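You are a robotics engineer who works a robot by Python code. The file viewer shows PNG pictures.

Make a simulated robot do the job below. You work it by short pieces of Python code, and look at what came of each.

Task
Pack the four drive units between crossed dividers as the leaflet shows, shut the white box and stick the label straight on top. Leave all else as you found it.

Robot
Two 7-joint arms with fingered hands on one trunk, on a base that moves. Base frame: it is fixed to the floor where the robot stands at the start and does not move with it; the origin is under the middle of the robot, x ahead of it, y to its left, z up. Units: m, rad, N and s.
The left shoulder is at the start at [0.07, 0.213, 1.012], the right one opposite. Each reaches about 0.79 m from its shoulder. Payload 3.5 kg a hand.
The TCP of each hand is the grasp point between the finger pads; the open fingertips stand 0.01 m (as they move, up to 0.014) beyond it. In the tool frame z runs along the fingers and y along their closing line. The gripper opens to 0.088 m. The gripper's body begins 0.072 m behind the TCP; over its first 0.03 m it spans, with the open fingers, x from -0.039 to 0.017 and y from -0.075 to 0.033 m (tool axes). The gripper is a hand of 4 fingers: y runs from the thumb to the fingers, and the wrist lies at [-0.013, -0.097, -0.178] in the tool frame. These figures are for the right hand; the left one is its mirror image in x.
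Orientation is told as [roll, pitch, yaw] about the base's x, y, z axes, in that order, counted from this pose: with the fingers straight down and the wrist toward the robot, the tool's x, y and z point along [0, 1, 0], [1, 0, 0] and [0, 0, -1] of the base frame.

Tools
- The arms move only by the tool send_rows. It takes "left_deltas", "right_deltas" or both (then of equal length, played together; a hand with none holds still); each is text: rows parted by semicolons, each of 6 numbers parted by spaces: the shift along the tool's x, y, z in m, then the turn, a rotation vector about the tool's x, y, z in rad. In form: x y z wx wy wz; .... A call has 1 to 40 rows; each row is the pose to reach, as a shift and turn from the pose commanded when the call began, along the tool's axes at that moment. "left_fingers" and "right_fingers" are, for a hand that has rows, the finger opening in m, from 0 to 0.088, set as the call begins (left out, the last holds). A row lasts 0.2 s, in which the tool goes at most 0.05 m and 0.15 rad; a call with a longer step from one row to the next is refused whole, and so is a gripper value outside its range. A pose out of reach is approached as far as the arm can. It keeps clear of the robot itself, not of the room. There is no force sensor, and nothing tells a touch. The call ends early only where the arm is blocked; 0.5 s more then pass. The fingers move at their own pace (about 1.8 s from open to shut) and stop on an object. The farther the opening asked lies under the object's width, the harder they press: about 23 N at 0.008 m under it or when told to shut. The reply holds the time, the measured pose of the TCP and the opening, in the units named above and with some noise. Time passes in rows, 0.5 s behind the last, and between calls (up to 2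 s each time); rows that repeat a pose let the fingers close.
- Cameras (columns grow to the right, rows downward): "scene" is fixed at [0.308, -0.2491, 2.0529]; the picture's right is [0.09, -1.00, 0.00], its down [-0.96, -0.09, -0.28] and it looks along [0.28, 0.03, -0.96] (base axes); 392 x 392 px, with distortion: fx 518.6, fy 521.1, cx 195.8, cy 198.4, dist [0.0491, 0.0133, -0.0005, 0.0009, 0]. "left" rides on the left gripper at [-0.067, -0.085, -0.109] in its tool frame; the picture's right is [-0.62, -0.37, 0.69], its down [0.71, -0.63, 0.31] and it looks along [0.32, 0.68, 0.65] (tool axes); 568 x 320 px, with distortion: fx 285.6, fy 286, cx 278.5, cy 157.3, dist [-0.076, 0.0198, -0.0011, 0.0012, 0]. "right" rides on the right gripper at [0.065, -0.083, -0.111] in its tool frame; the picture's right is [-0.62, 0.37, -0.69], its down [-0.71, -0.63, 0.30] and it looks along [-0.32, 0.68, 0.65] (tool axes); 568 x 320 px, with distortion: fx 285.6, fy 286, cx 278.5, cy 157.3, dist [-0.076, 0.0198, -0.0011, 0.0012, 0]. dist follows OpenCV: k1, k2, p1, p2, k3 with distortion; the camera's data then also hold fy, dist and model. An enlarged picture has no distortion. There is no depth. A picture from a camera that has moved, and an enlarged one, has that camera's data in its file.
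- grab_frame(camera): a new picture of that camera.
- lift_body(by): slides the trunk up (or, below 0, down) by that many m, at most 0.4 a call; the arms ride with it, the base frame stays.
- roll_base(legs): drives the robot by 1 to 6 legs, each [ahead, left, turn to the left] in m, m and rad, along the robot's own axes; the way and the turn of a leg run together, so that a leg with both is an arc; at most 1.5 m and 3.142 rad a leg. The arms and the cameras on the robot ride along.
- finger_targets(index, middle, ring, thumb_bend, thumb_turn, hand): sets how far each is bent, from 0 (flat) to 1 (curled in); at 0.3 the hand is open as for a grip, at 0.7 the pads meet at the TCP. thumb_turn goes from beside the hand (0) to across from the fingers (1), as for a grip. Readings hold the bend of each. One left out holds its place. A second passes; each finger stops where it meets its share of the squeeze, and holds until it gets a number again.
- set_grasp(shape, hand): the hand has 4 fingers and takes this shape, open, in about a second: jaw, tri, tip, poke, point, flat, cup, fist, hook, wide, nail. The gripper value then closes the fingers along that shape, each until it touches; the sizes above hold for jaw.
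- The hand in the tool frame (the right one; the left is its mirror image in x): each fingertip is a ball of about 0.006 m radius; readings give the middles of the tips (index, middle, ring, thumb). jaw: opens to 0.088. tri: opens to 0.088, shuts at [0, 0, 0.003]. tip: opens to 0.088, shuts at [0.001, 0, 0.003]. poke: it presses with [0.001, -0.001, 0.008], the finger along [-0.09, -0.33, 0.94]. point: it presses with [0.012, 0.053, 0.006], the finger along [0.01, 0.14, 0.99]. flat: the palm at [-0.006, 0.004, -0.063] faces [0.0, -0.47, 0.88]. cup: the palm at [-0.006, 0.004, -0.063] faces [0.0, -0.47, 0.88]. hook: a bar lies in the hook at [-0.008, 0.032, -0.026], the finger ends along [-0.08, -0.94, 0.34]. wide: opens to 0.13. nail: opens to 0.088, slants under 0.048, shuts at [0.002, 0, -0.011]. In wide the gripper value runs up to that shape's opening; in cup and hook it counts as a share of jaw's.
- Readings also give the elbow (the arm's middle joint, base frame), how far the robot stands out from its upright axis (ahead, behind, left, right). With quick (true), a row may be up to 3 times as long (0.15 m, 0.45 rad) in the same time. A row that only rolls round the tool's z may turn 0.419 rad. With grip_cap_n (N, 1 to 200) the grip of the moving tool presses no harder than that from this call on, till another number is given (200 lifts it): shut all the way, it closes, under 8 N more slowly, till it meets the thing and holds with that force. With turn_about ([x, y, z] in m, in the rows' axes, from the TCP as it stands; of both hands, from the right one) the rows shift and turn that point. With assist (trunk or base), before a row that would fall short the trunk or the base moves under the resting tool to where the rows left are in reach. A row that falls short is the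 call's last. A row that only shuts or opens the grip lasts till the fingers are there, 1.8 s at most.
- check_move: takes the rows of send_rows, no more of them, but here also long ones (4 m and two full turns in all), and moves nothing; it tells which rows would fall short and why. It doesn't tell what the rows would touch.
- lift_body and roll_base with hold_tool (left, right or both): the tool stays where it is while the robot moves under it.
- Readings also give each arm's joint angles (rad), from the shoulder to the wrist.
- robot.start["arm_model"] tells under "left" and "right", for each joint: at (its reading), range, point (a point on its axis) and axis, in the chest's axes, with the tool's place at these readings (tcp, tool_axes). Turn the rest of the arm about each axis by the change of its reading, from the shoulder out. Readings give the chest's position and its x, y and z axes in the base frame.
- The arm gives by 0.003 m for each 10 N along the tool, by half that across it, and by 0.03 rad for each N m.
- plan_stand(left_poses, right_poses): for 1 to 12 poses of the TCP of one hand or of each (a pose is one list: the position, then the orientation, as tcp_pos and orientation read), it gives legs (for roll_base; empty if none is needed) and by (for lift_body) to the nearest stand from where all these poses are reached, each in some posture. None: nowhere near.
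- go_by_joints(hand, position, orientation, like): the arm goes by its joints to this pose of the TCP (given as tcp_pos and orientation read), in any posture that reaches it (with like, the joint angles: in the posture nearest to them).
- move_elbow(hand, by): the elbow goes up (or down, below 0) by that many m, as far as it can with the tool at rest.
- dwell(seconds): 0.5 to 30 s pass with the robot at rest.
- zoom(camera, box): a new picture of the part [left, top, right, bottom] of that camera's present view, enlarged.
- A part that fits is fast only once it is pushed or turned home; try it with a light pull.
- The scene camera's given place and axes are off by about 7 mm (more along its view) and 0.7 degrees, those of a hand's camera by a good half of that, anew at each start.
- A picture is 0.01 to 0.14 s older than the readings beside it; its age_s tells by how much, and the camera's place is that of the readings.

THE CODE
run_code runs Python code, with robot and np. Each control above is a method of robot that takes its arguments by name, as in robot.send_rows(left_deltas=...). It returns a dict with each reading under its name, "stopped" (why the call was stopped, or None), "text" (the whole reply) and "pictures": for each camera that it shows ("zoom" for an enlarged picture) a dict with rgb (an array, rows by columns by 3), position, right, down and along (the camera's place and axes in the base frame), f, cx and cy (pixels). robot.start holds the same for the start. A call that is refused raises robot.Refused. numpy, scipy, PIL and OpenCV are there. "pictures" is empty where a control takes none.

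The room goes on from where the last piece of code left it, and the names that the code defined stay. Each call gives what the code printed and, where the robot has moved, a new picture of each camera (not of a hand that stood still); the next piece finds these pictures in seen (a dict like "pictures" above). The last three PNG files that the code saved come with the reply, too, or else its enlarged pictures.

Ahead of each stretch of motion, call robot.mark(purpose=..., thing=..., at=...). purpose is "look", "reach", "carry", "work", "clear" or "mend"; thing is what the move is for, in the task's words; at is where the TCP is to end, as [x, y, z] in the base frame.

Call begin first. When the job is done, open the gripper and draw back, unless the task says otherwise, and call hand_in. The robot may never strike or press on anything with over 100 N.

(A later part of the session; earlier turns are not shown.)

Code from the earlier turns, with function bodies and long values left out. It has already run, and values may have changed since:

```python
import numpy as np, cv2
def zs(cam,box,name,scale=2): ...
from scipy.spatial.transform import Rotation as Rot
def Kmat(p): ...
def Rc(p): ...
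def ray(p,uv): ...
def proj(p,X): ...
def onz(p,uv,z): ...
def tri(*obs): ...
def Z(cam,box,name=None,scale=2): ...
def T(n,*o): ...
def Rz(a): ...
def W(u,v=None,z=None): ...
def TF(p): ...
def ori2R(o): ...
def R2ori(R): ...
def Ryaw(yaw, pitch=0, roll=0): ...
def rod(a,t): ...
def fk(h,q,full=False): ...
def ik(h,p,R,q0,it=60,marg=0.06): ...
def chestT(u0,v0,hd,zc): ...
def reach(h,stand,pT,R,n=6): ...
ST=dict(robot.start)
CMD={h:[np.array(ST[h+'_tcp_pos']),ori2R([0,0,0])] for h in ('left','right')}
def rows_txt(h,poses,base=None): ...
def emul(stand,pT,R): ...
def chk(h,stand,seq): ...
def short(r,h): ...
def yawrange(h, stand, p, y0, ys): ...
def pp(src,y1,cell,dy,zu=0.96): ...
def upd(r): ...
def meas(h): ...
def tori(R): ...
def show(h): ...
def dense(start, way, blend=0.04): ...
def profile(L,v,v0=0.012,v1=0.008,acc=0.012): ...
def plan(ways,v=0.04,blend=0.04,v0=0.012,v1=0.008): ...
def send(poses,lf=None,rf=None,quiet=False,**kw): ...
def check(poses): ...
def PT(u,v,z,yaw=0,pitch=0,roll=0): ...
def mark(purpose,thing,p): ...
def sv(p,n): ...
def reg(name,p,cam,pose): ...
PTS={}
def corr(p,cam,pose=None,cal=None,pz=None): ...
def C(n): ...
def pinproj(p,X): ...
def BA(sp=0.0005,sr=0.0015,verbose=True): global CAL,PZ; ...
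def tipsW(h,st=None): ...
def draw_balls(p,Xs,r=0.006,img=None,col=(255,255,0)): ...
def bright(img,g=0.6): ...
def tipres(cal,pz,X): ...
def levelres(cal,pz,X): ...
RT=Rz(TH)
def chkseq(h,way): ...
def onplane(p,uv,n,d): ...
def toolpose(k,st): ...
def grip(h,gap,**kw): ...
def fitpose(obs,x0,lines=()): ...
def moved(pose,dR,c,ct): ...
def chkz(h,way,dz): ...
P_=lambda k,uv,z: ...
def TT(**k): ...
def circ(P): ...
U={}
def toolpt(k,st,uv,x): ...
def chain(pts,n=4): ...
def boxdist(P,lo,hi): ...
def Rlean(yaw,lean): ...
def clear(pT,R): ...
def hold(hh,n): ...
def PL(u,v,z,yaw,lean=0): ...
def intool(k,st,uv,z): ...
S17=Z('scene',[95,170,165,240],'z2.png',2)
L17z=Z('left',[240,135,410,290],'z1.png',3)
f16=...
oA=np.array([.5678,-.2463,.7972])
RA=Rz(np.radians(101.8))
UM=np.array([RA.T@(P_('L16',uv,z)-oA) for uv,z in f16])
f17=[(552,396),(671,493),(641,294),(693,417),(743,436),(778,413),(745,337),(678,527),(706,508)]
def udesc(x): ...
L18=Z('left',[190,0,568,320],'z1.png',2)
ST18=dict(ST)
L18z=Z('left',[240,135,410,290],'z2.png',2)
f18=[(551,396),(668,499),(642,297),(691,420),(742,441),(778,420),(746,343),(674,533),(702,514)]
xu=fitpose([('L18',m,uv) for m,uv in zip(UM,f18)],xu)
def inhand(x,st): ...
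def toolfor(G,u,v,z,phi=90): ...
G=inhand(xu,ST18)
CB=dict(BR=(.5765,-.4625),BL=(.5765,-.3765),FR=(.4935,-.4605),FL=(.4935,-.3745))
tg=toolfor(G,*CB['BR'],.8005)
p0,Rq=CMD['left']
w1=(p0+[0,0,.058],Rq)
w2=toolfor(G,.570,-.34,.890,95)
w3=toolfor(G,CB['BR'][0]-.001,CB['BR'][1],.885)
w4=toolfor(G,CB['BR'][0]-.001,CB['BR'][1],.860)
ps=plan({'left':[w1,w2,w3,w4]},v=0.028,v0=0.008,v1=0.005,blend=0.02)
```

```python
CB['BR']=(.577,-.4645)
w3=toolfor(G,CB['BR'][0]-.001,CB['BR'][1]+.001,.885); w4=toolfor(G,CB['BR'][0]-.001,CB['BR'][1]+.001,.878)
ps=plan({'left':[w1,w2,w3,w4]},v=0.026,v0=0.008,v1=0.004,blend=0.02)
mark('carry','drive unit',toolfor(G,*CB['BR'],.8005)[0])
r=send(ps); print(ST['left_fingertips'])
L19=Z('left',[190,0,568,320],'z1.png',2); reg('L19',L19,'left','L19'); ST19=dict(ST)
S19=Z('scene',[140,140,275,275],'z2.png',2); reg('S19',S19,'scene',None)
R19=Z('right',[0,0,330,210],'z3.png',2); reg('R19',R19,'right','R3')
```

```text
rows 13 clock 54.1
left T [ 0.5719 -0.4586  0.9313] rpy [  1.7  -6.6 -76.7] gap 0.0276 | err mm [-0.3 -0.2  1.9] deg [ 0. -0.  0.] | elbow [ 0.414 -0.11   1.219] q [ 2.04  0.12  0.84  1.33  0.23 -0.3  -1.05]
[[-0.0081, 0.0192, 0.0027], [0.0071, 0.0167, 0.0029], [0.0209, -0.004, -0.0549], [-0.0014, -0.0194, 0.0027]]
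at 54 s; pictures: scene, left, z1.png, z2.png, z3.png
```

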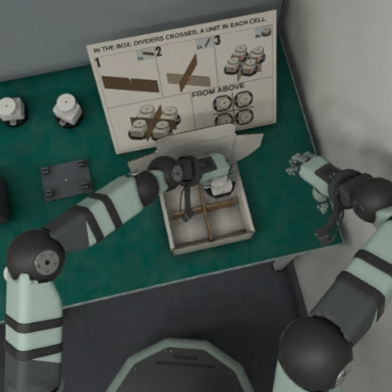

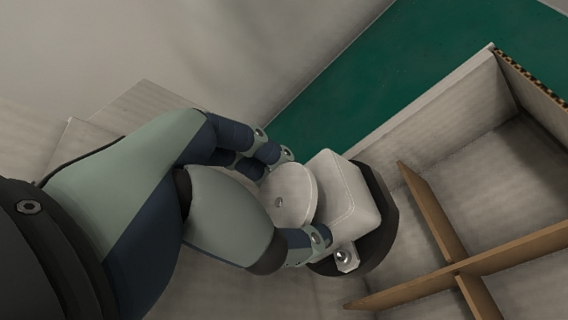

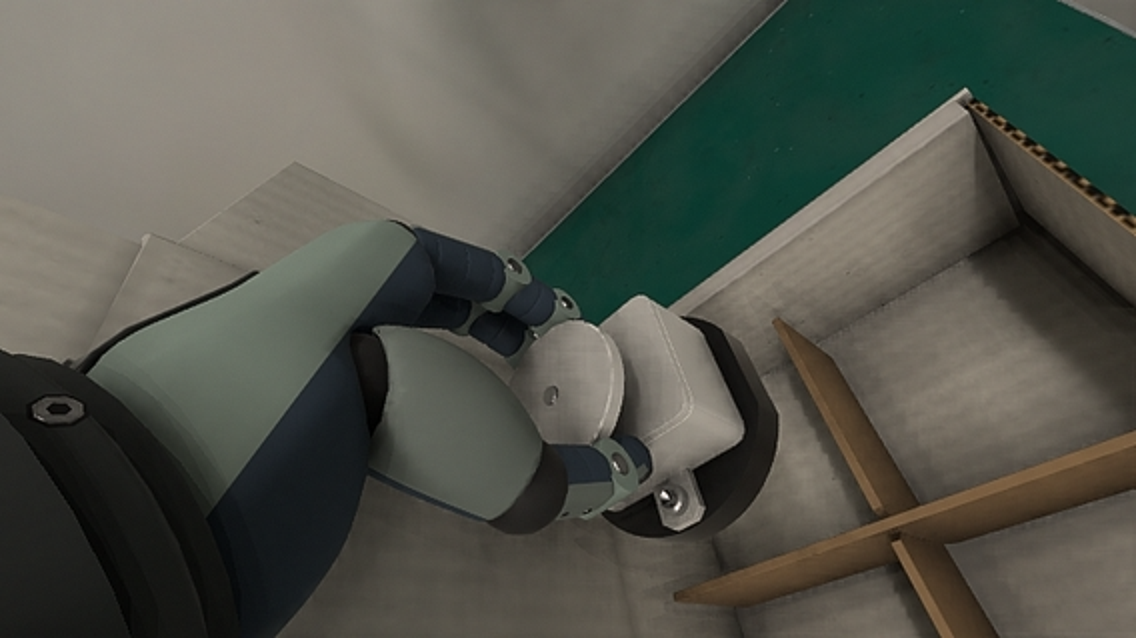

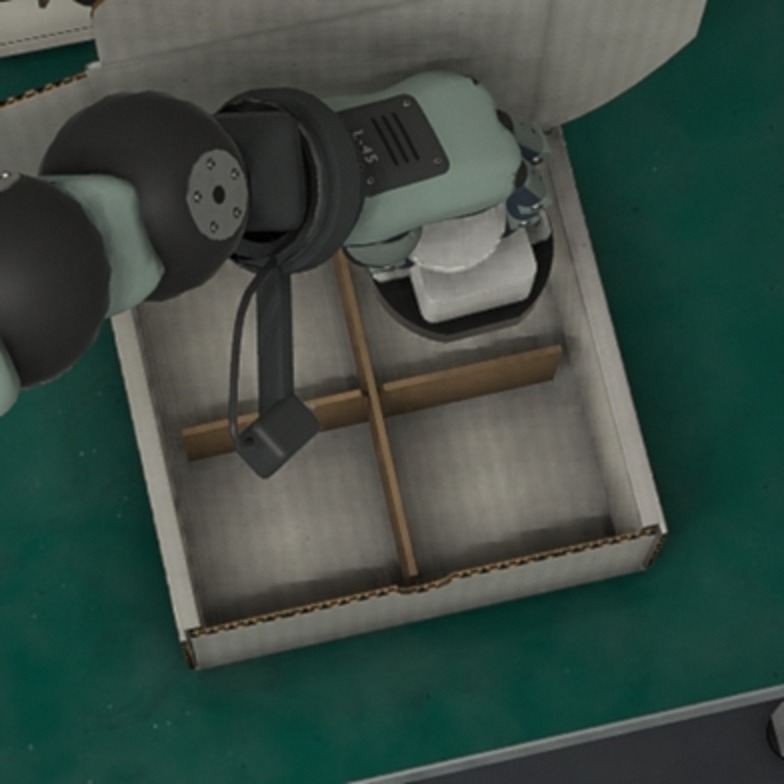

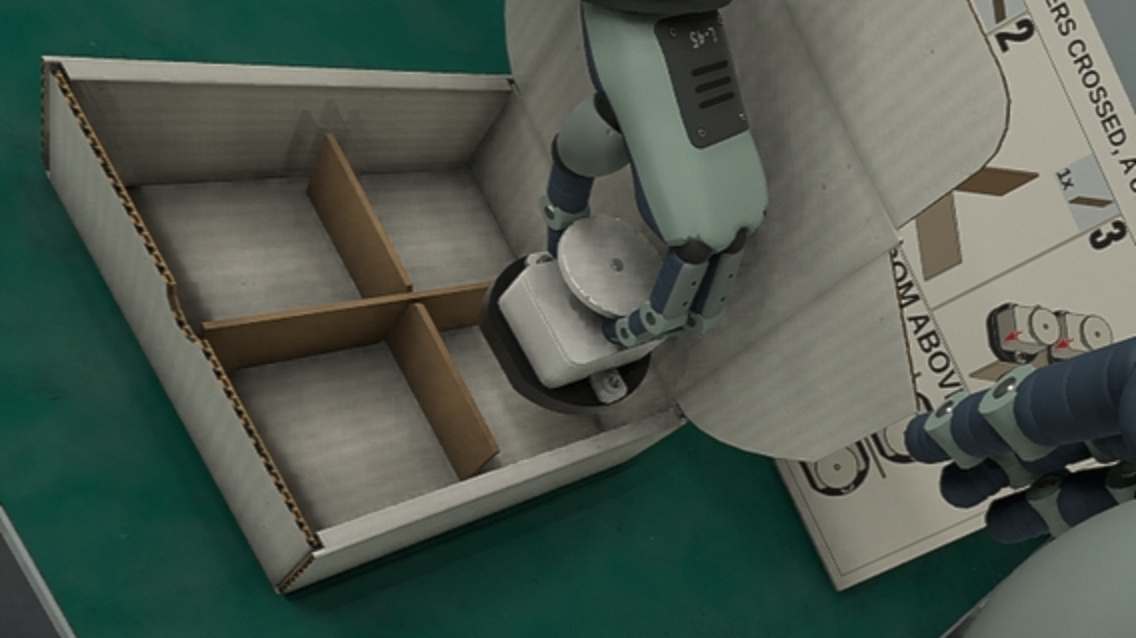

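```python
f19=[(550,395),(669,497),(641,295),(692,417),(744,439),(779,416),(746,339),(676,530),(704,511)]
xu=fitpose([('L19',m,uv) for m,uv in zip(UM,f19)]+[('R19',UM[0],(616,265)),('R19',(-.0304,0,.0183),(612,385)),('S19',UM[5],(447,341)),('S19',UM[6],(519,323))],[.576,-.463,.88,0,0,np.pi/2]); udesc(xu)
print('check L19 on box', pinproj(C('L19'),PTS['bFRt']),(966,89), P_('L19',(777,319),.8505),P_('L19',(675,597),.8505))
def place_from(x,u,v,z,phi=90):
    Rn=RT@Rot.from_rotvec(x[3:]).as_matrix(); return moved(CMD['left'],RT@Rz(np.radians(phi))@Rn.T,W(x[:3]),W(u,v,z))
a=place_from(xu,*CB['BR'],.865); b=place_from(xu,*CB['BR'],.8000)
print(TF(b[0]),tori(b[1]),clear(TF(b[0]),b[1]))
```

```text
res [ 0.2  3.9  1.1 -0.8  0.9  1.5 -0.4 -5.  -0.8  1.8  0.2 -1.4 -3.2  1.3 -3.3 -2.   0.3 -0.9 -0.8 -0.7  0.8  1.  -0.9  1.7 -2.4  3. ]
pos [ 0.5755 -0.4651  0.8779] rot deg [-0.03  0.61 90.96]
base [ 0.5755 -0.4651  0.8779] up [0.0064 0.0071 1.    ] tilt 0.5 phi 91.0 shaft [ 0.5758 -0.4567  0.9403]
check L19 on box [967.1587  84.1758] (966, 89) [ 0.5343 -0.4973  0.8505] [ 0.6146 -0.4199  0.8505]
[ 0.5735 -0.4581  0.8514] [  2.0826  -6.3511 -77.755 ] (np.float64(0.004636996927301027), 'right')
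at 54 s; pictures: none, as the robot has not moved
```

```python
ps=plan({'left':[a,b]},v=0.015,v0=0.006,v1=0.003,blend=0.005)
r=send(ps); print(ST['left_fingertips'])
L20=Z('left',[190,0,568,320],'z1.png',2); reg('L20',L20,'left','L20'); ST20=dict(ST)
S20=Z('scene',[140,140,275,275],'z2.png',2); reg('S20',S20,'scene',None)
R20=Z('right',[0,0,330,210],'z3.png',2); reg('R20',R20,'right','R3')
```

```text
rows 7 clock 55.9
left T [ 0.5724 -0.4574  0.8525] rpy [  1.7  -6.1 -78.1] gap 0.0277 | err mm [-1.1  0.7  1.1] deg [ 0.1  0.5 -0.4] | elbow [ 0.428 -0.12   1.172] q [ 1.87  0.1   0.81  1.27  0.17 -0.23 -1.14]
[[-0.0081, 0.0192, 0.0027], [0.0071, 0.0167, 0.0029], [0.0209, -0.004, -0.0549], [-0.0014, -0.0194, 0.0027]]
at 56 s; pictures: scene, left, z1.png, z2.png, z3.png
```

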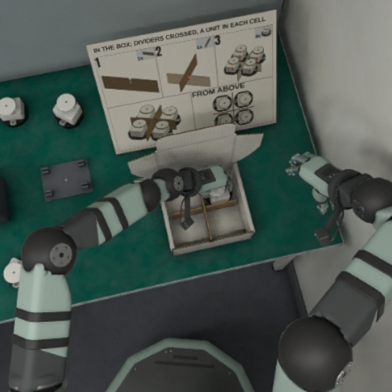

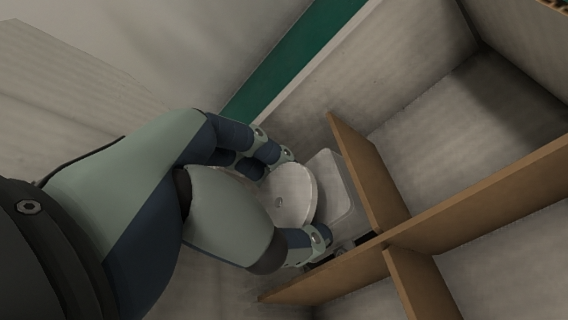

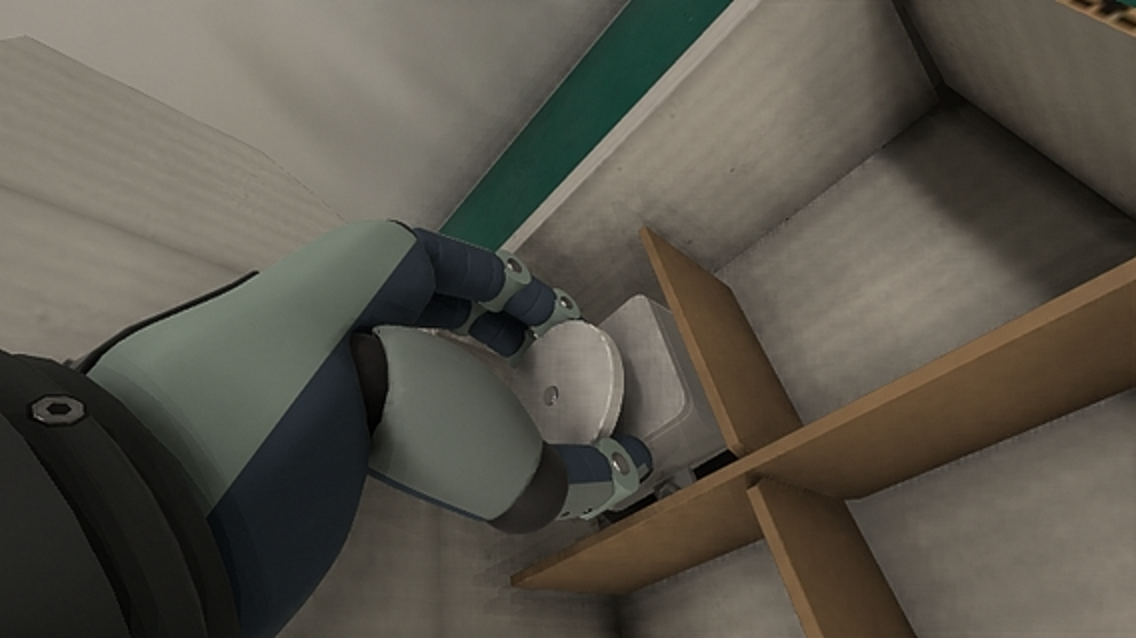

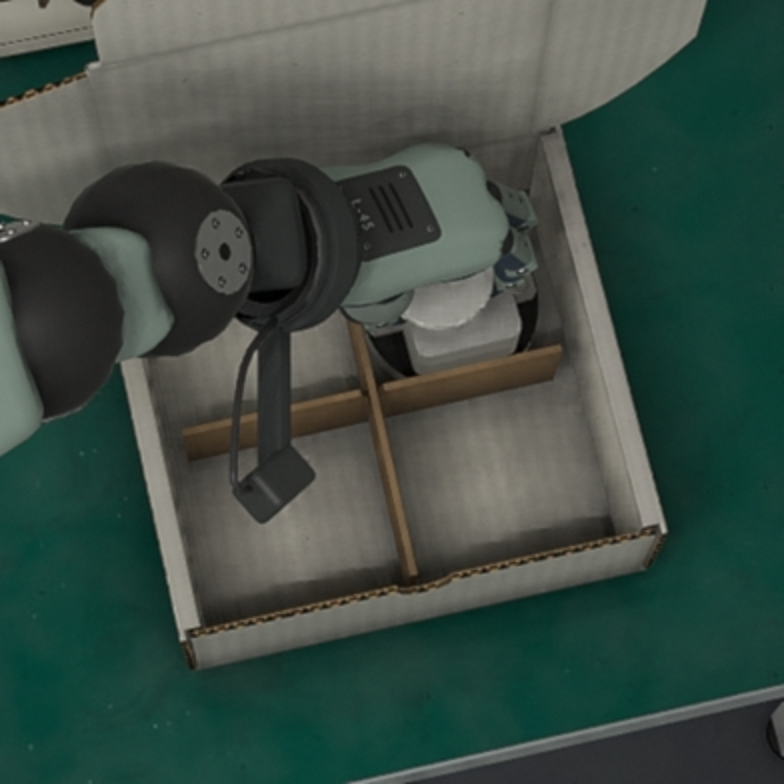

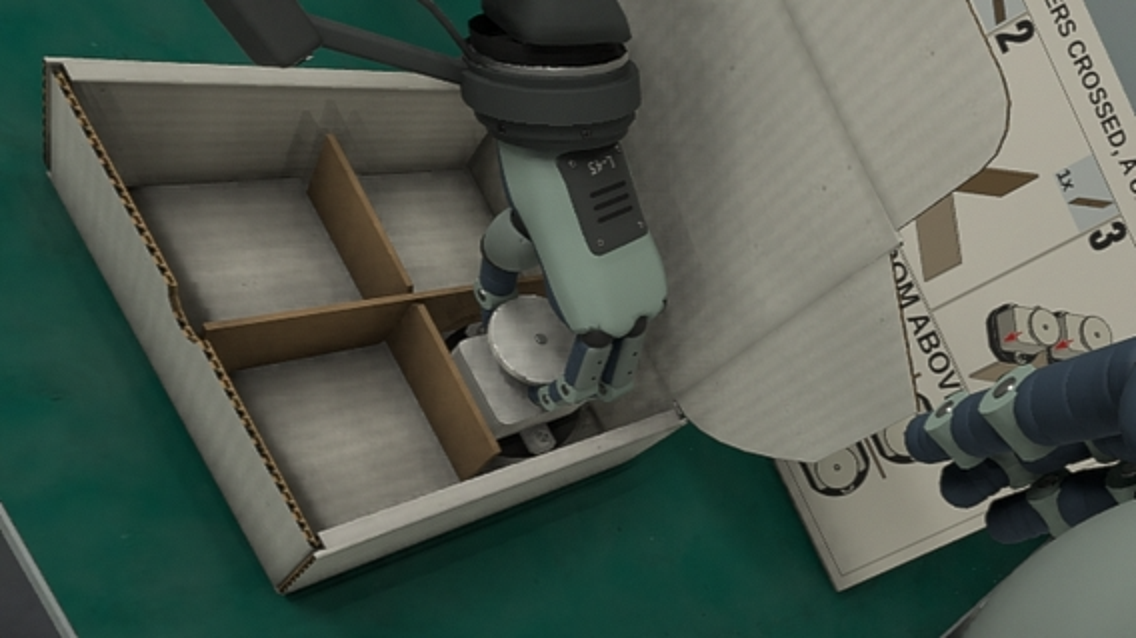

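```python
print(TT(L20=(550,395),R20=(541,339)))
sD=U['D']['s']
for y in (-5,-12,-20):
    seq=[(CMD['left'][0]+[0,0,.06],CMD['left'][1]),PL(.53,-.3,.92,-60),PL(sD[0],sD[1],.91,y),PL(sD[0],sD[1],.85,y),PL(sD[0],sD[1],.94,y),PL(.49,-.25,.94,y-30),PL(.4935,-.4535,.94,y-53),PL(.4935,-.4535,.853,y-53)]
    print(y,[chkz('left',seq,dz)[:70] for dz in(0,0.1)])
```

```text
(array([ 0.5729, -0.4567,  0.8649]), [0.0007, 0.0007])
-5 ['ok', 'ok']
-12 ['ok', 'ok']
-20 ['ok', 'ok']
at 56 s; pictures: scene
```

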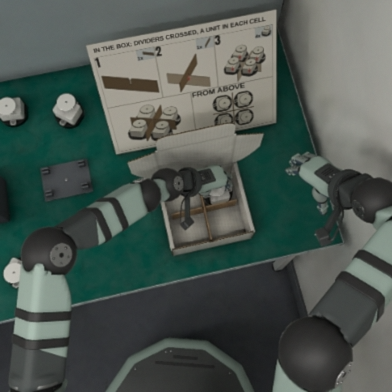

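```python
p0,Rq=CMD['left']
p1=p0+W(.0015,0,-.0015)
r=send({'left':[(p1,Rq)]},quiet=True); CMD['left']=[p1,Rq]
mark('clear','drive unit',p1+[0,0,.06])
grip('left',0.052)
g=PL(sD[0],sD[1],.8497,-5,0)
ps=plan({'left':[(p1+[0,0,.055],Rq),PL(.535,-.30,.915,-60,3),PL(sD[0],sD[1],.905,-5),g]},v=0.04,v0=0.007,v1=0.005,blend=0.025)
cc=check(ps);print(cc)
if cc==['ok']:
    r=send({'left':ps['left'][:4]},quiet=True)
    mark('reach','drive unit',g[0]); r=send({'left':ps['left'][4:]},lf=0.06); print(ST['left_fingertips'])
    L21=Z('left',[190,0,568,320],'z1.png',2); reg('L21',L21,'left','L21'); ST21=dict(ST)
    S21=Z('scene',[140,140,275,275],'z2.png',3); reg('S21',S21,'scene',None)
```

```text
clock 58.1 None
left T [ 0.5726 -0.4563  0.85  ] rpy [  1.7  -6.1 -78.1] gap 0.0521 | err mm [-2.4  1.7  0.1] deg [ 0.1  0.5 -0.4] | elbow [ 0.43  -0.119  1.168] q [ 1.86  0.1   0.8   1.27  0.17 -0.23 -1.14]
[[-0.0072, 0.0324, 0.003], [0.0072, 0.0328, 0.0027], [0.0216, -0.0063, -0.048], [0.0003, -0.0326, 0.0019]] [0.46, 0.46, 0.95, 0.47, 1.0]
['ok']
rows 16 clock 63.3
left T [0.4809 0.0424 0.8506] rpy [ 0.1  0.1 -5.1] gap 0.0581 | err mm [-0.1  3.2  0.9] deg [ 0.1  0.1 -0.1] | elbow [0.208 0.247 1.061] q [ 2.21  1.83  1.01  2.39  1.24  0.51 -0.89]
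[[-0.0077, 0.0361, 0.0029], [0.006, 0.0365, 0.003], [0.0216, -0.0063, -0.048], [-0.0002, -0.0367, 0.002]]
at 63 s; pictures: scene, left, z1.png, z2.png
```

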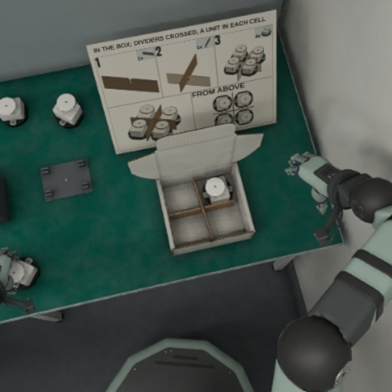

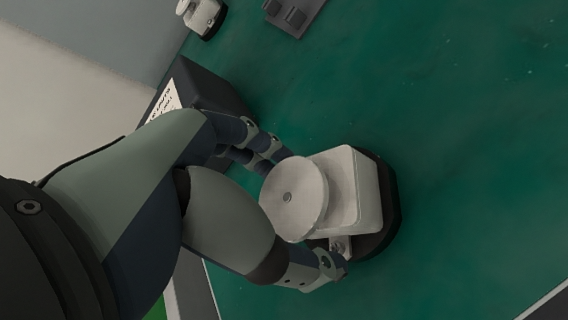

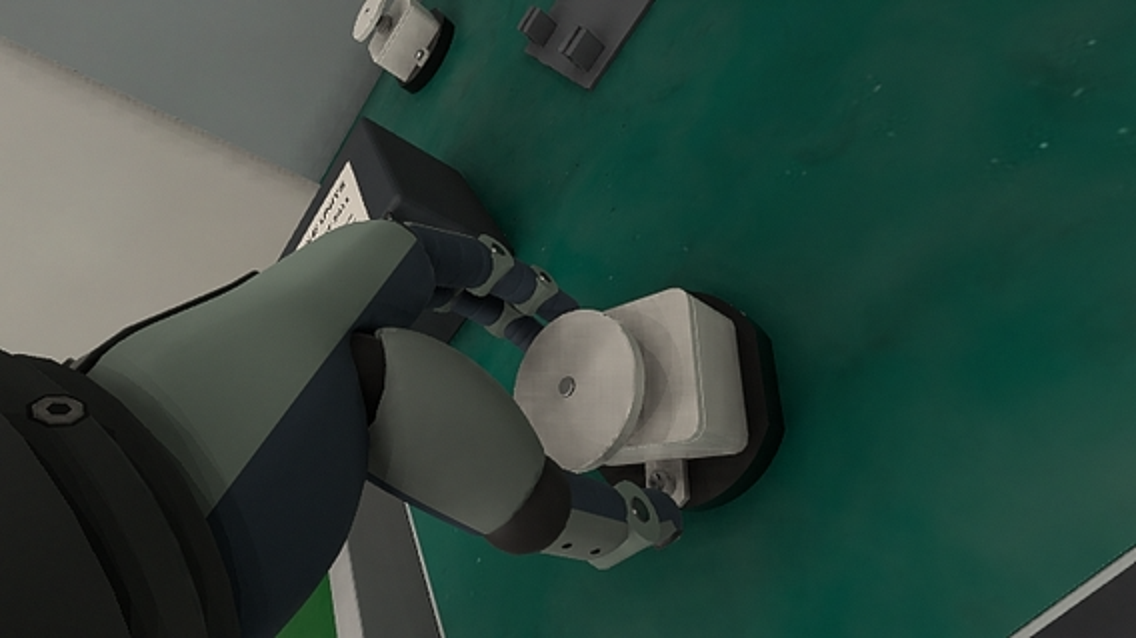

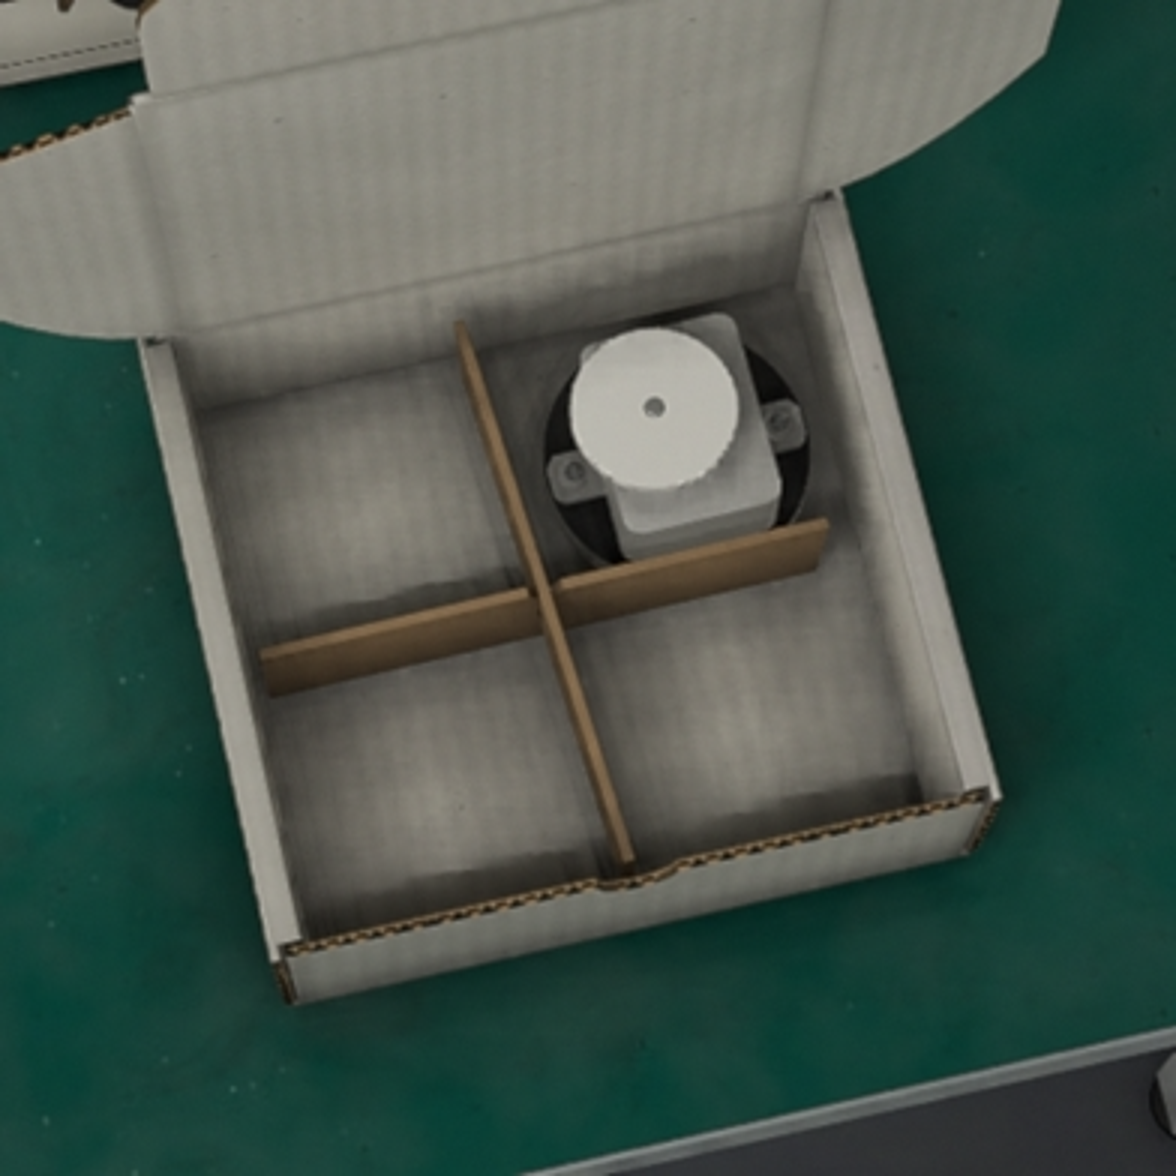

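```python
for n,uv in dict(L=(262,653),R=(826,522),far=(460,323),near=(627,861)).items(): print(n,P_('S21',uv,.8505))
print('shaft',P_('S21',(653,406),.863),'screws',P_('S21',(574,470),.819),P_('S21',(779,422),.819))
print(intool('L21',ST21,(567,386),.8596))
print(pinproj(C('L21'),PTS['rkFL']))
```

```text
L [ 0.5343 -0.3354  0.8505]
R [ 0.5355 -0.4939  0.8505]
far [ 0.6144 -0.409   0.8505]
near [ 0.4557 -0.4187  0.8505]
shaft [ 0.5749 -0.4543  0.863 ] screws [ 0.5749 -0.4326  0.819 ] [ 0.5756 -0.4924  0.819 ]
(array([0.4805, 0.0399, 0.8596]), array([-0.0025, -0.0001, -0.009 ]))
[589.5668  88.1771]
at 63 s; pictures: none, as the robot has not moved
```

```python
def ufit(k,uvs,x0,extra=()):
    x=fitpose([(k,m,uv) for m,uv in zip(UM,uvs) if uv is not None]+list(extra),x0); udesc(x); return x
p0,Rq=CMD['left']
g=(p0+Rq@np.array([-.0028,0,.0012]),Rq)
r=send({'left':[g]*2},quiet=True); grip('left',0.022,grip_cap_n=14)
mark('carry','drive unit',W(.4935,-.4535,.852))
ps=plan({'left':[(g[0]+[0,0,.03],Rq)]},v=0.012,v0=0.004,v1=0.01)
r=send(ps); print(ST['left_fingertips'])
L22=Z('left',[190,0,568,320],'z1.png',2); reg('L22',L22,'left','L22'); ST22=dict(ST)
```

```text
clock 65.0 None
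left T [0.4808 0.0382 0.851 ] rpy [ 0.2  0.  -5. ] gap 0.0336 | err mm [0.1 1.8 2.5] deg [ 0.2 -0.   0. ] | elbow [0.213 0.245 1.064] q [ 2.21  1.81  1.    2.39  1.23  0.52 -0.87]
[[-0.0066, 0.0216, 0.0021], [0.0088, 0.0202, 0.0026], [0.0216, -0.0063, -0.048], [0.0007, -0.0265, 0.0033]] [0.56, 0.58, 0.95, 0.53, 1.0]
rows 4 clock 66.3
left T [0.4802 0.0393 0.8799] rpy [ 0.1  0.4 -5.1] gap 0.0299 | err mm [-0.5  2.9  1.4] deg [ 0.1  0.4 -0.1] | elbow [0.222 0.245 1.073] q [ 2.25  1.78  1.1   2.42  1.37  0.42 -0.77]
[[-0.0078, 0.0201, 0.0032], [0.0066, 0.0155, 0.0019], [0.0204, -0.0043, -0.0538], [0.0009, -0.0219, 0.0012]]
at 66 s; pictures: scene, left, z1.png
```

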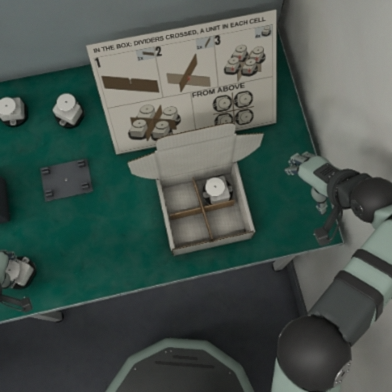

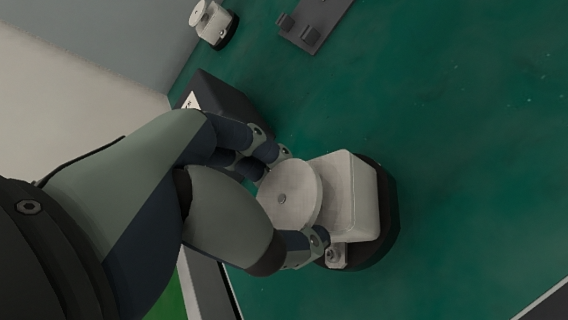

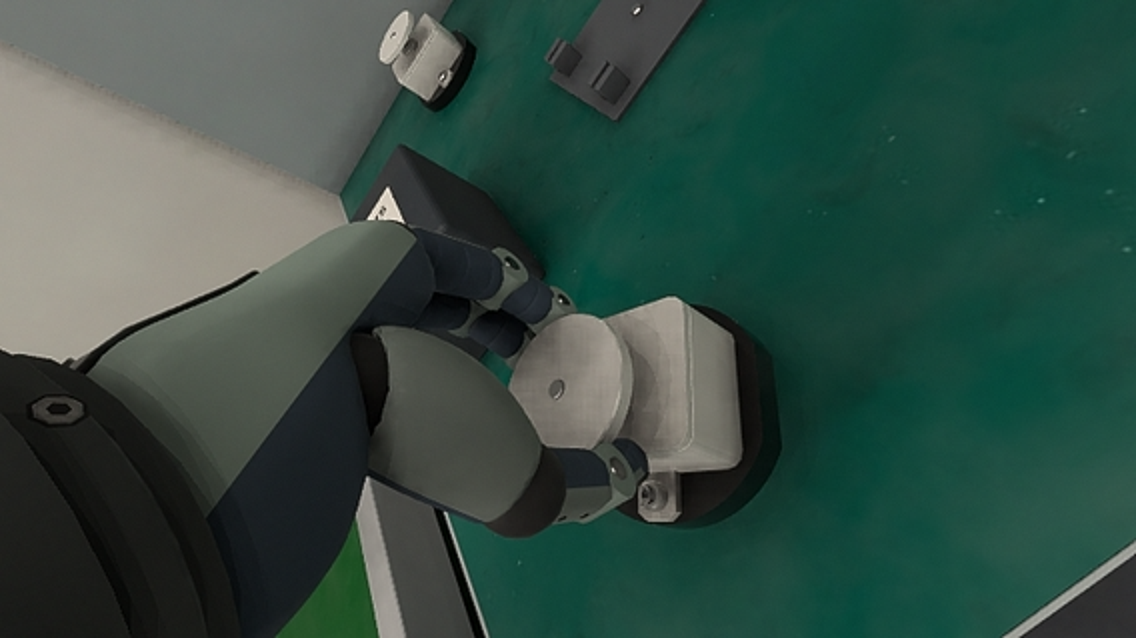

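```python
x0=np.r_[.487,.035,.797,0,0,np.radians(143)]
f21=[((567,386),.8596),((659,478),.8155),((682,290),.837),((700,438),.837),((745,452),.807),((784,428),.7972),((771,340),.7972)]
RD=Rz(np.radians(143.06)); oD=P_('L21',(567,386),.8596)-RD@[.008,0,.0624]
UMD=np.array([RD.T@(P_('L21',uv,z)-oD) for uv,z in f21]); print(UMD)
xu=fitpose([('L22',m,uv) for m,uv in zip(UMD,[(556,389),(649,494),(677,297),(689,447),(739,464),(781,445),(772,355)])],x0); udesc(xu)
G=inhand(xu,ST22); print(G[0])
CB['FR']=(.4935,-.4615)
tg=toolfor(G,*CB['FR'],.8005); print(TF(tg[0]),tori(tg[1]),clear(TF(tg[0]),tg[1]))
p0,Rq=CMD['left']
w1=(p0+W(.01,-.02,.05),Rq); w2=toolfor(G,.50,-.27,.890,105); w3=toolfor(G,*CB['FR'],.888); w4=toolfor(G,*CB['FR'],.878)
ps=plan({'left':[w1,w2,w3,w4]},v=0.032,v0=0.01,v1=0.004,blend=0.025)
cc=check(ps);print(cc)
if cc==['ok'] and abs(xu[2]-.828)<.01:
    mark('carry','drive unit',tg[0])
    r=send(ps); print(ST['left_fingertips'])
    L23=Z('left',[190,0,568,320],'z1.png',2); reg('L23',L23,'left','L23'); ST23=dict(ST)
    S23=Z('scene',[140,140,275,275],'z2.png',2); reg('S23',S23,'scene',None)
    R23=Z('right',[0,0,330,210],'z3.png',2); reg('R23',R23,'right','R3')
```

```text
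[[ 0.008   0.      0.0624]
 [ 0.0287 -0.0004  0.0183]
 [-0.0216  0.0257  0.0398]
 [ 0.0223  0.027   0.0398]
 [ 0.022   0.0252  0.0098]
 [ 0.0144  0.0343  0.    ]
 [-0.0147  0.0346  0.    ]]
res [-0.8 -0.3  1.  -1.8  0.4  0.4  0.1 -0.2  0.3  3.7  0.3 -0.  -1.5 -0.3]
pos [0.4823 0.0361 0.8289] rot deg [  5.99  -0.43 143.21]
base [0.4823 0.0361 0.8289] up [ 0.0735 -0.0303  0.9968] tilt 4.6 phi 143.3 shaft [0.4805 0.039  0.8917]
[-0.003   0.0027  0.051 ]
[ 0.4938 -0.454   0.8511] [ -1.2986  -3.9529 -58.3988] (np.float64(0.012559649933507163), 'front')
['ok']
rows 20 clock 70.8
left T [ 0.4923 -0.4534  0.9305] rpy [ -1.5  -3.8 -58.5] gap 0.0293 | err mm [-1.5  0.6  1.9] deg [ 0.   0.3 -0.1] | elbow [ 0.431 -0.088  1.18 ] q [ 1.86  0.23  1.41  1.66  0.9   0.19 -0.84]
[[-0.0078, 0.0201, 0.0032], [0.0066, 0.0155, 0.0019], [0.021, -0.0047, -0.0548], [-0.0005, -0.0213, 0.0022]]
at 71 s; pictures: scene, left, z1.png, z2.png, z3.png
```

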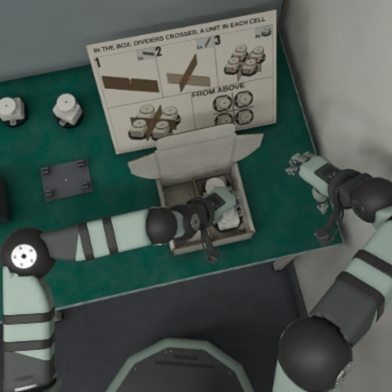

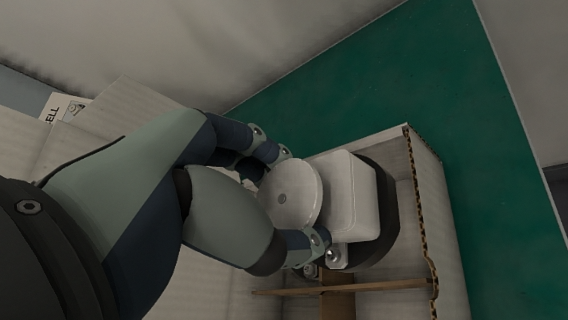

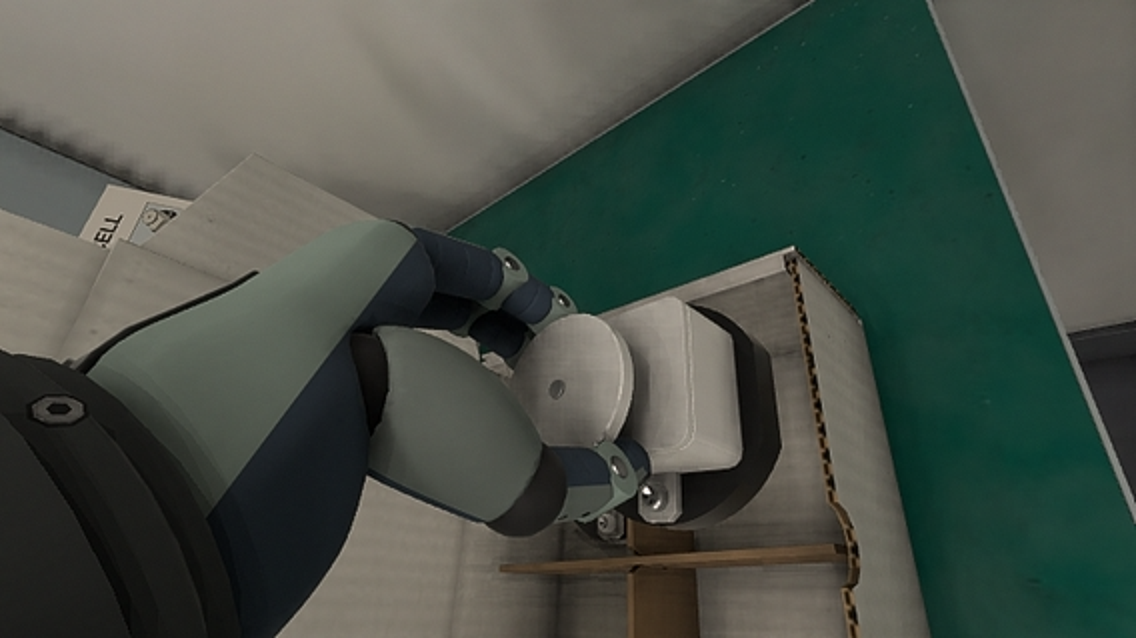

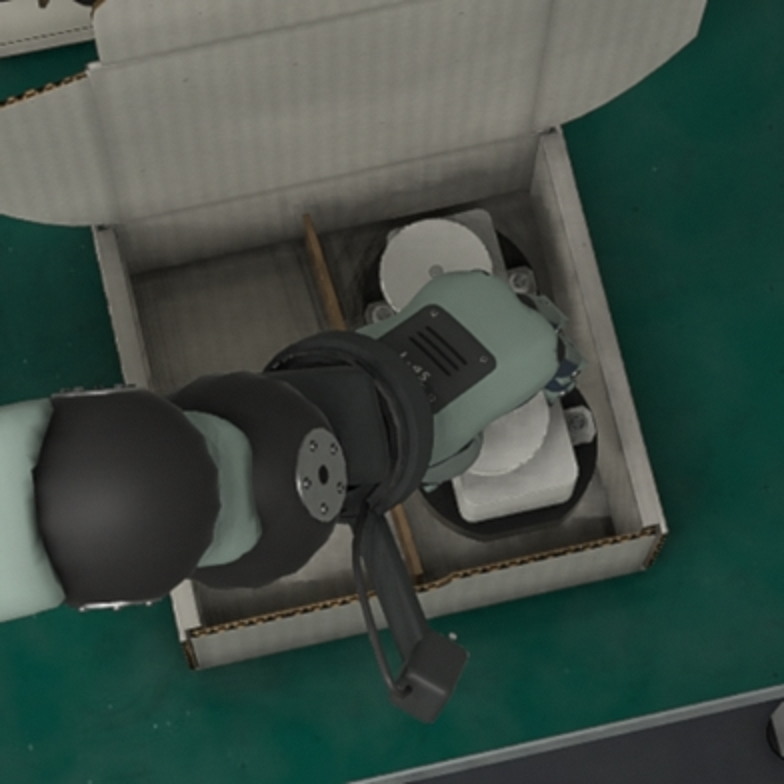

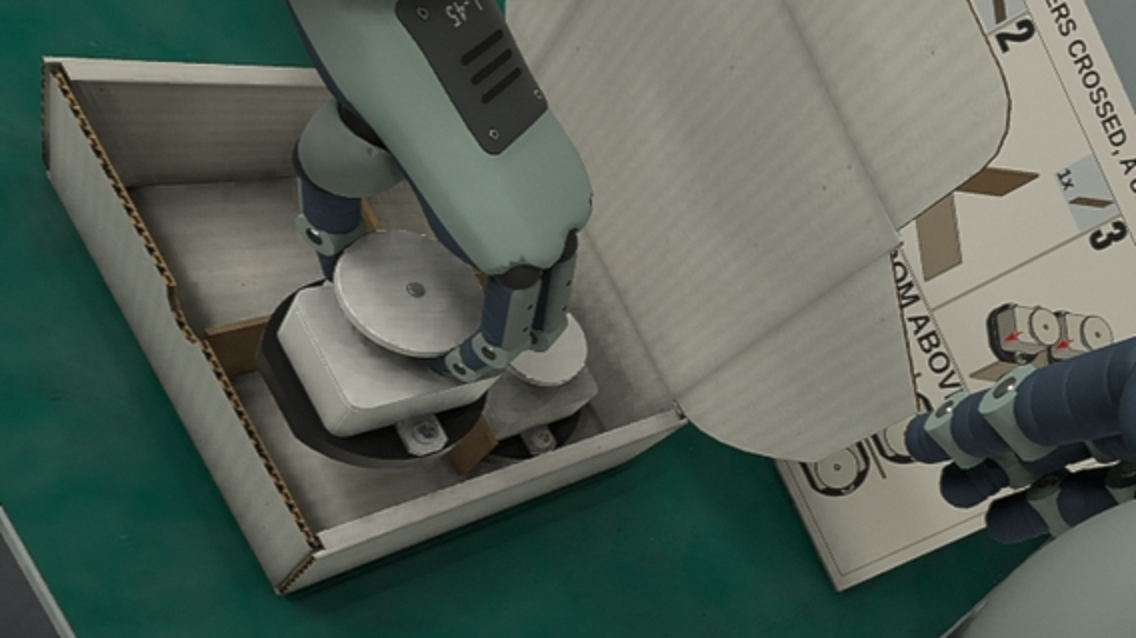

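```python
xu=fitpose([('L23',m,uv) for m,uv in zip(UMD,[(557,389),(650,494),(677,297),(690,447),(739,464),(781,445),(772,355)])]+[('R23',UMD[0],(414,289)),('R23',(-.0304,0,.0183),(425,430)),('S23',(-.0304,0,.0183),(581,422))],[.493,-.461,.88,0,0,np.pi/2]); udesc(xu)
print(pinproj(C('L23'),PTS['bFRt']),(794,247))
a=place_from(xu,*CB['FR'],.866); b=place_from(xu,CB['FR'][0]+.0005,CB['FR'][1],.7990)
print(TF(b[0]),tori(b[1]),clear(TF(b[0]),b[1]))
if np.linalg.norm(xu[:2]-CB['FR'])<.004:
    ps=plan({'left':[a,b]},v=0.015,v0=0.006,v1=0.003,blend=0.005)
    r=send(ps); print(ST['left_fingertips'])
    L24=Z('left',[190,0,568,320],'z1.png',2); reg('L24',L24,'left','L24'); ST24=dict(ST)
    R24=Z('right',[0,0,330,210],'z3.png',2); reg('R24',R24,'right','R3')
```

```text
res [-1.   0.4  0.6 -1.7 -0.8  1.3 -0.7 -1.2  0.2  3.  -0.5 -0.8 -3.2 -0.1 -4.4  0.8 -1.   2.8 -1.7  1.9]
pos [ 0.4902 -0.4607  0.8784] rot deg [ 0.25  0.13 90.55]
base [ 0.4902 -0.4607  0.8784] up [ 0.0043 -0.0014  1.    ] tilt 0.3 phi 90.5 shaft [ 0.4904 -0.4528  0.9408]
[789.8749 247.6145] (794, 247)
[ 0.4975 -0.4548  0.8492] [ -1.1297  -4.1477 -58.9606] (np.float64(0.01240142223104625), 'right')
rows 7 clock 72.7
left T [ 0.4958 -0.4535  0.8518] rpy [ -1.5  -4.1 -58.9] gap 0.0294 | err mm [-1.7  1.3  2.6] deg [-0.2  0.4  0.1] | elbow [ 0.445 -0.092  1.129] q [ 1.69  0.23  1.33  1.62  0.76  0.32 -0.97]
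[[-0.0078, 0.0201, 0.0032], [0.0067, 0.0154, 0.0023], [0.021, -0.0047, -0.0548], [-0.0005, -0.0213, 0.0022]]
at 73 s; pictures: scene, left, z1.png, z3.png
```

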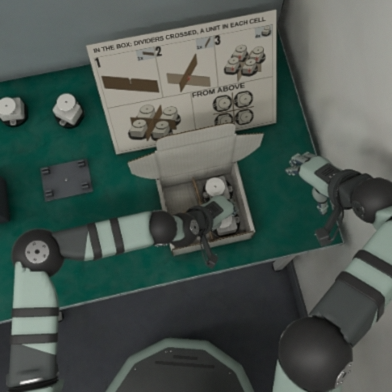

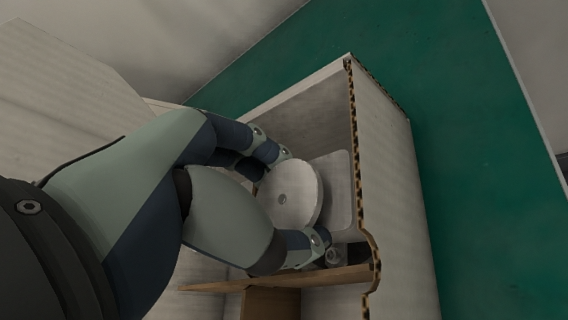

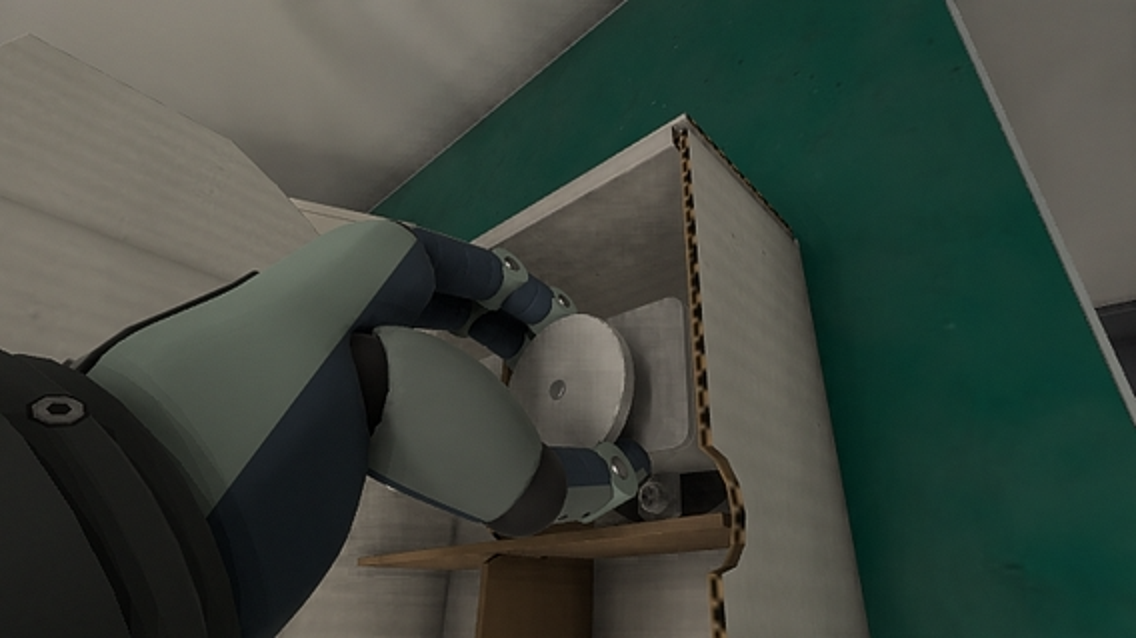

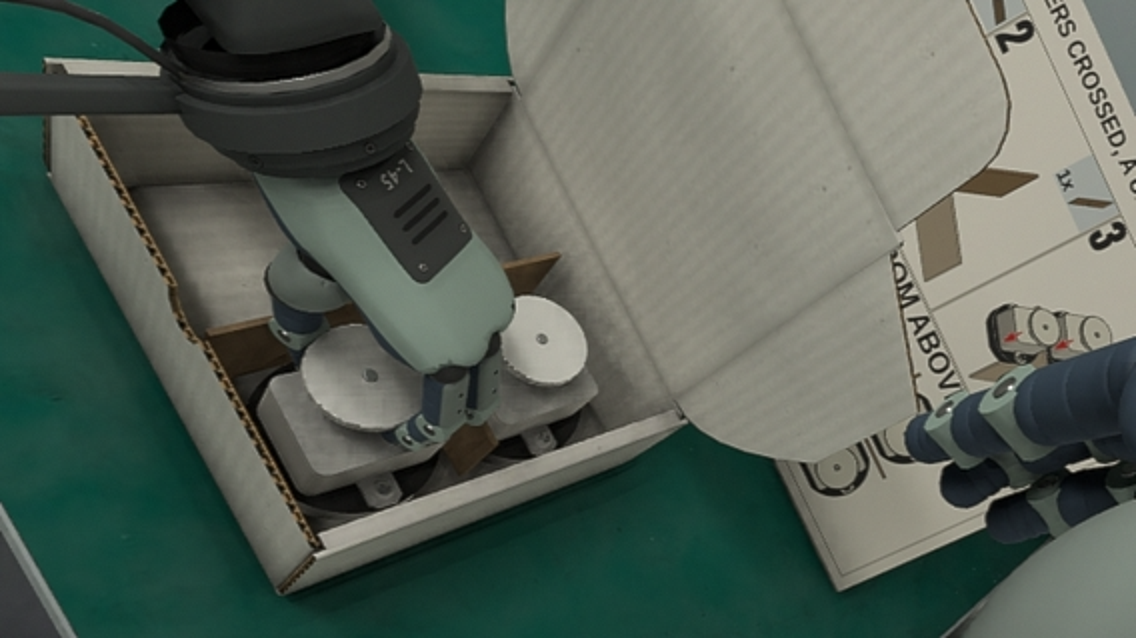

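```python
p0,Rq=CMD['left']
mark('clear','drive unit',p0+[0,0,.07])
r=send({'left':[(p0+[0,0,dz],Rq) for dz in(.001,.004,.007)]},lf=0.041,quiet=True)
r=send({'left':[(p0+[0,0,dz],Rq) for dz in(.009,.013,.025,.045,.065,.075)]},lf=0.051)
S25=Z('scene',[140,140,275,275],'z2.png',2); reg('S25',S25,'scene',None)
R25=Z('right',[0,0,330,210],'z3.png',2); reg('R25',R25,'right','R3')
def emul2(stand,pose):
    c,Rn=chestT(*stand); cx,cy,ch=ST['robot x, y, heading']; R1=Rz(ch); c1=np.array([cx,cy,ST['chest position'][2]])
    return R1@Rn.T@(pose[0]-c)+c1,R1@Rn.T@pose[1]
def chk2(hh,stand,seq): return short(robot.check_move(**{hh+'_deltas':rows_txt(hh,[emul2(stand,s) for s in seq])}),hh)
print(TF([*ST['robot x, y, heading'][:2],0]))
sB=U['B']['s'];sC=U['C']['s']
def seqC(y=35): return [PL(.6,-.1,.95,0),PL(sC[0],sC[1],.90,y,6),PL(sC[0],sC[1],.85,y,6),PL(sC[0],sC[1],.93,y,6),PL(.57,-.2,.94,-30,6),PL(.576,-.368,.94,y-83,6),PL(.576,-.368,.852,y-83,6)]
def seqB1(y): return [PL(.6,-.2,.95,-50),PL(sB[0],sB[1],.90,y),PL(sB[0],sB[1],.85,y),PL(sB[0],sB[1],.93,y),PL(.65,-.15,.94,-30)]
def seqB2(y): return [PL(.6,-.15,.95,-30),PL(.52,-.25,.94,y+100),PL(.494,-.368,.94,y+131),PL(.494,-.368,.852,y+131)]
for stand in [(.14,-.22,-18,1.05),(.17,-.22,-18,1.05),(.17,-.28,-25,1.05),(.14,-.28,-35,1.05),(.14,-.33,-35,1.05),(.14,-.33,-35,1.2),(.17,-.28,-25,1.25)]:
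    print(stand,'C',chk2('left',stand,seqC()),'| B pick',[chk2('left',stand,seqB1(y))[:30] for y in(-90,-100)],'| B place',[chk2('left',stand,seqB2(y))[:30] for y in(-90,-100)])
```

```text
rows 6 clock 75.4
left T [ 0.4944 -0.4544  0.9247] rpy [ -1.5  -3.8 -59. ] gap 0.0501 | err mm [-3.1  0.4  0.5] deg [ 0.1  0.5 -0.1] | elbow [ 0.437 -0.089  1.171] q [ 1.82  0.24  1.42  1.63  0.9   0.2  -0.89]
[ 0.0198 -0.2247  0.    ]
(0.14, -0.22, -18, 1.05) C ok | B pick ['r2 the arm is stretched 0.021/', 'r2 the arm is stretched 0.033/'] | B place ["r3  meet the robot's body 0.03", "r3  meet the robot's body 0.02"]
(0.17, -0.22, -18, 1.05) C r1 (1 is at the shoulder) 0.065/0.175 | B pick ['ok', 'r2 the arm is stretched 0.009/'] | B place ['r2 (1 is at the shoulder) 0.12', 'r2 (1 is at the shoulder) 0.12']
(0.17, -0.28, -25, 1.05) C r1 (1 is at the shoulder) 0.21/0.524 | B pick ['ok', 'ok'] | B place ['r1 (1 is at the shoulder) 0.13', 'r1 (1 is at the shoulder) 0.13']
(0.14, -0.28, -35, 1.05) C r1 (1 is at the shoulder) 0.296/0.698 | B pick ['r1 (1 is at the shoulder) 0.10', 'r1 (1 is at the shoulder) 0.10'] | B place ['r1 (1 is at the shoulder) 0.22', 'r1 (1 is at the shoulder) 0.22']
(0.14, -0.33, -35, 1.05) C r1 (1 is at the shoulder) 0.35/0.768 | B pick ['r1 (1 is at the shoulder) 0.18', 'r1 (1 is at the shoulder) 0.18'] | B place ['r1 (1 is at the shoulder) 0.27', 'r1 (1 is at the shoulder) 0.27']
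(0.14, -0.33, -35, 1.2) C r1 (1 is at the shoulder) 0.348/0.768 | B pick ['r1 (1 is at the shoulder) 0.18', 'r1 (1 is at the shoulder) 0.18'] | B place ['r1 (1 is at the shoulder) 0.27', 'r1 (1 is at the shoulder) 0.27']
(0.17, -0.28, -25, 1.25) C r1 (1 is at the shoulder) 0.194/0.471 | B pick ['r3 the arm is stretched 0.04/0', 'r2 the arm is stretched 0.012/'] | B place ['r1 (1 is at the shoulder) 0.09', 'r1 (1 is at the shoulder) 0.09']
at 75 s; pictures: scene, left, z2.png, z3.png
```

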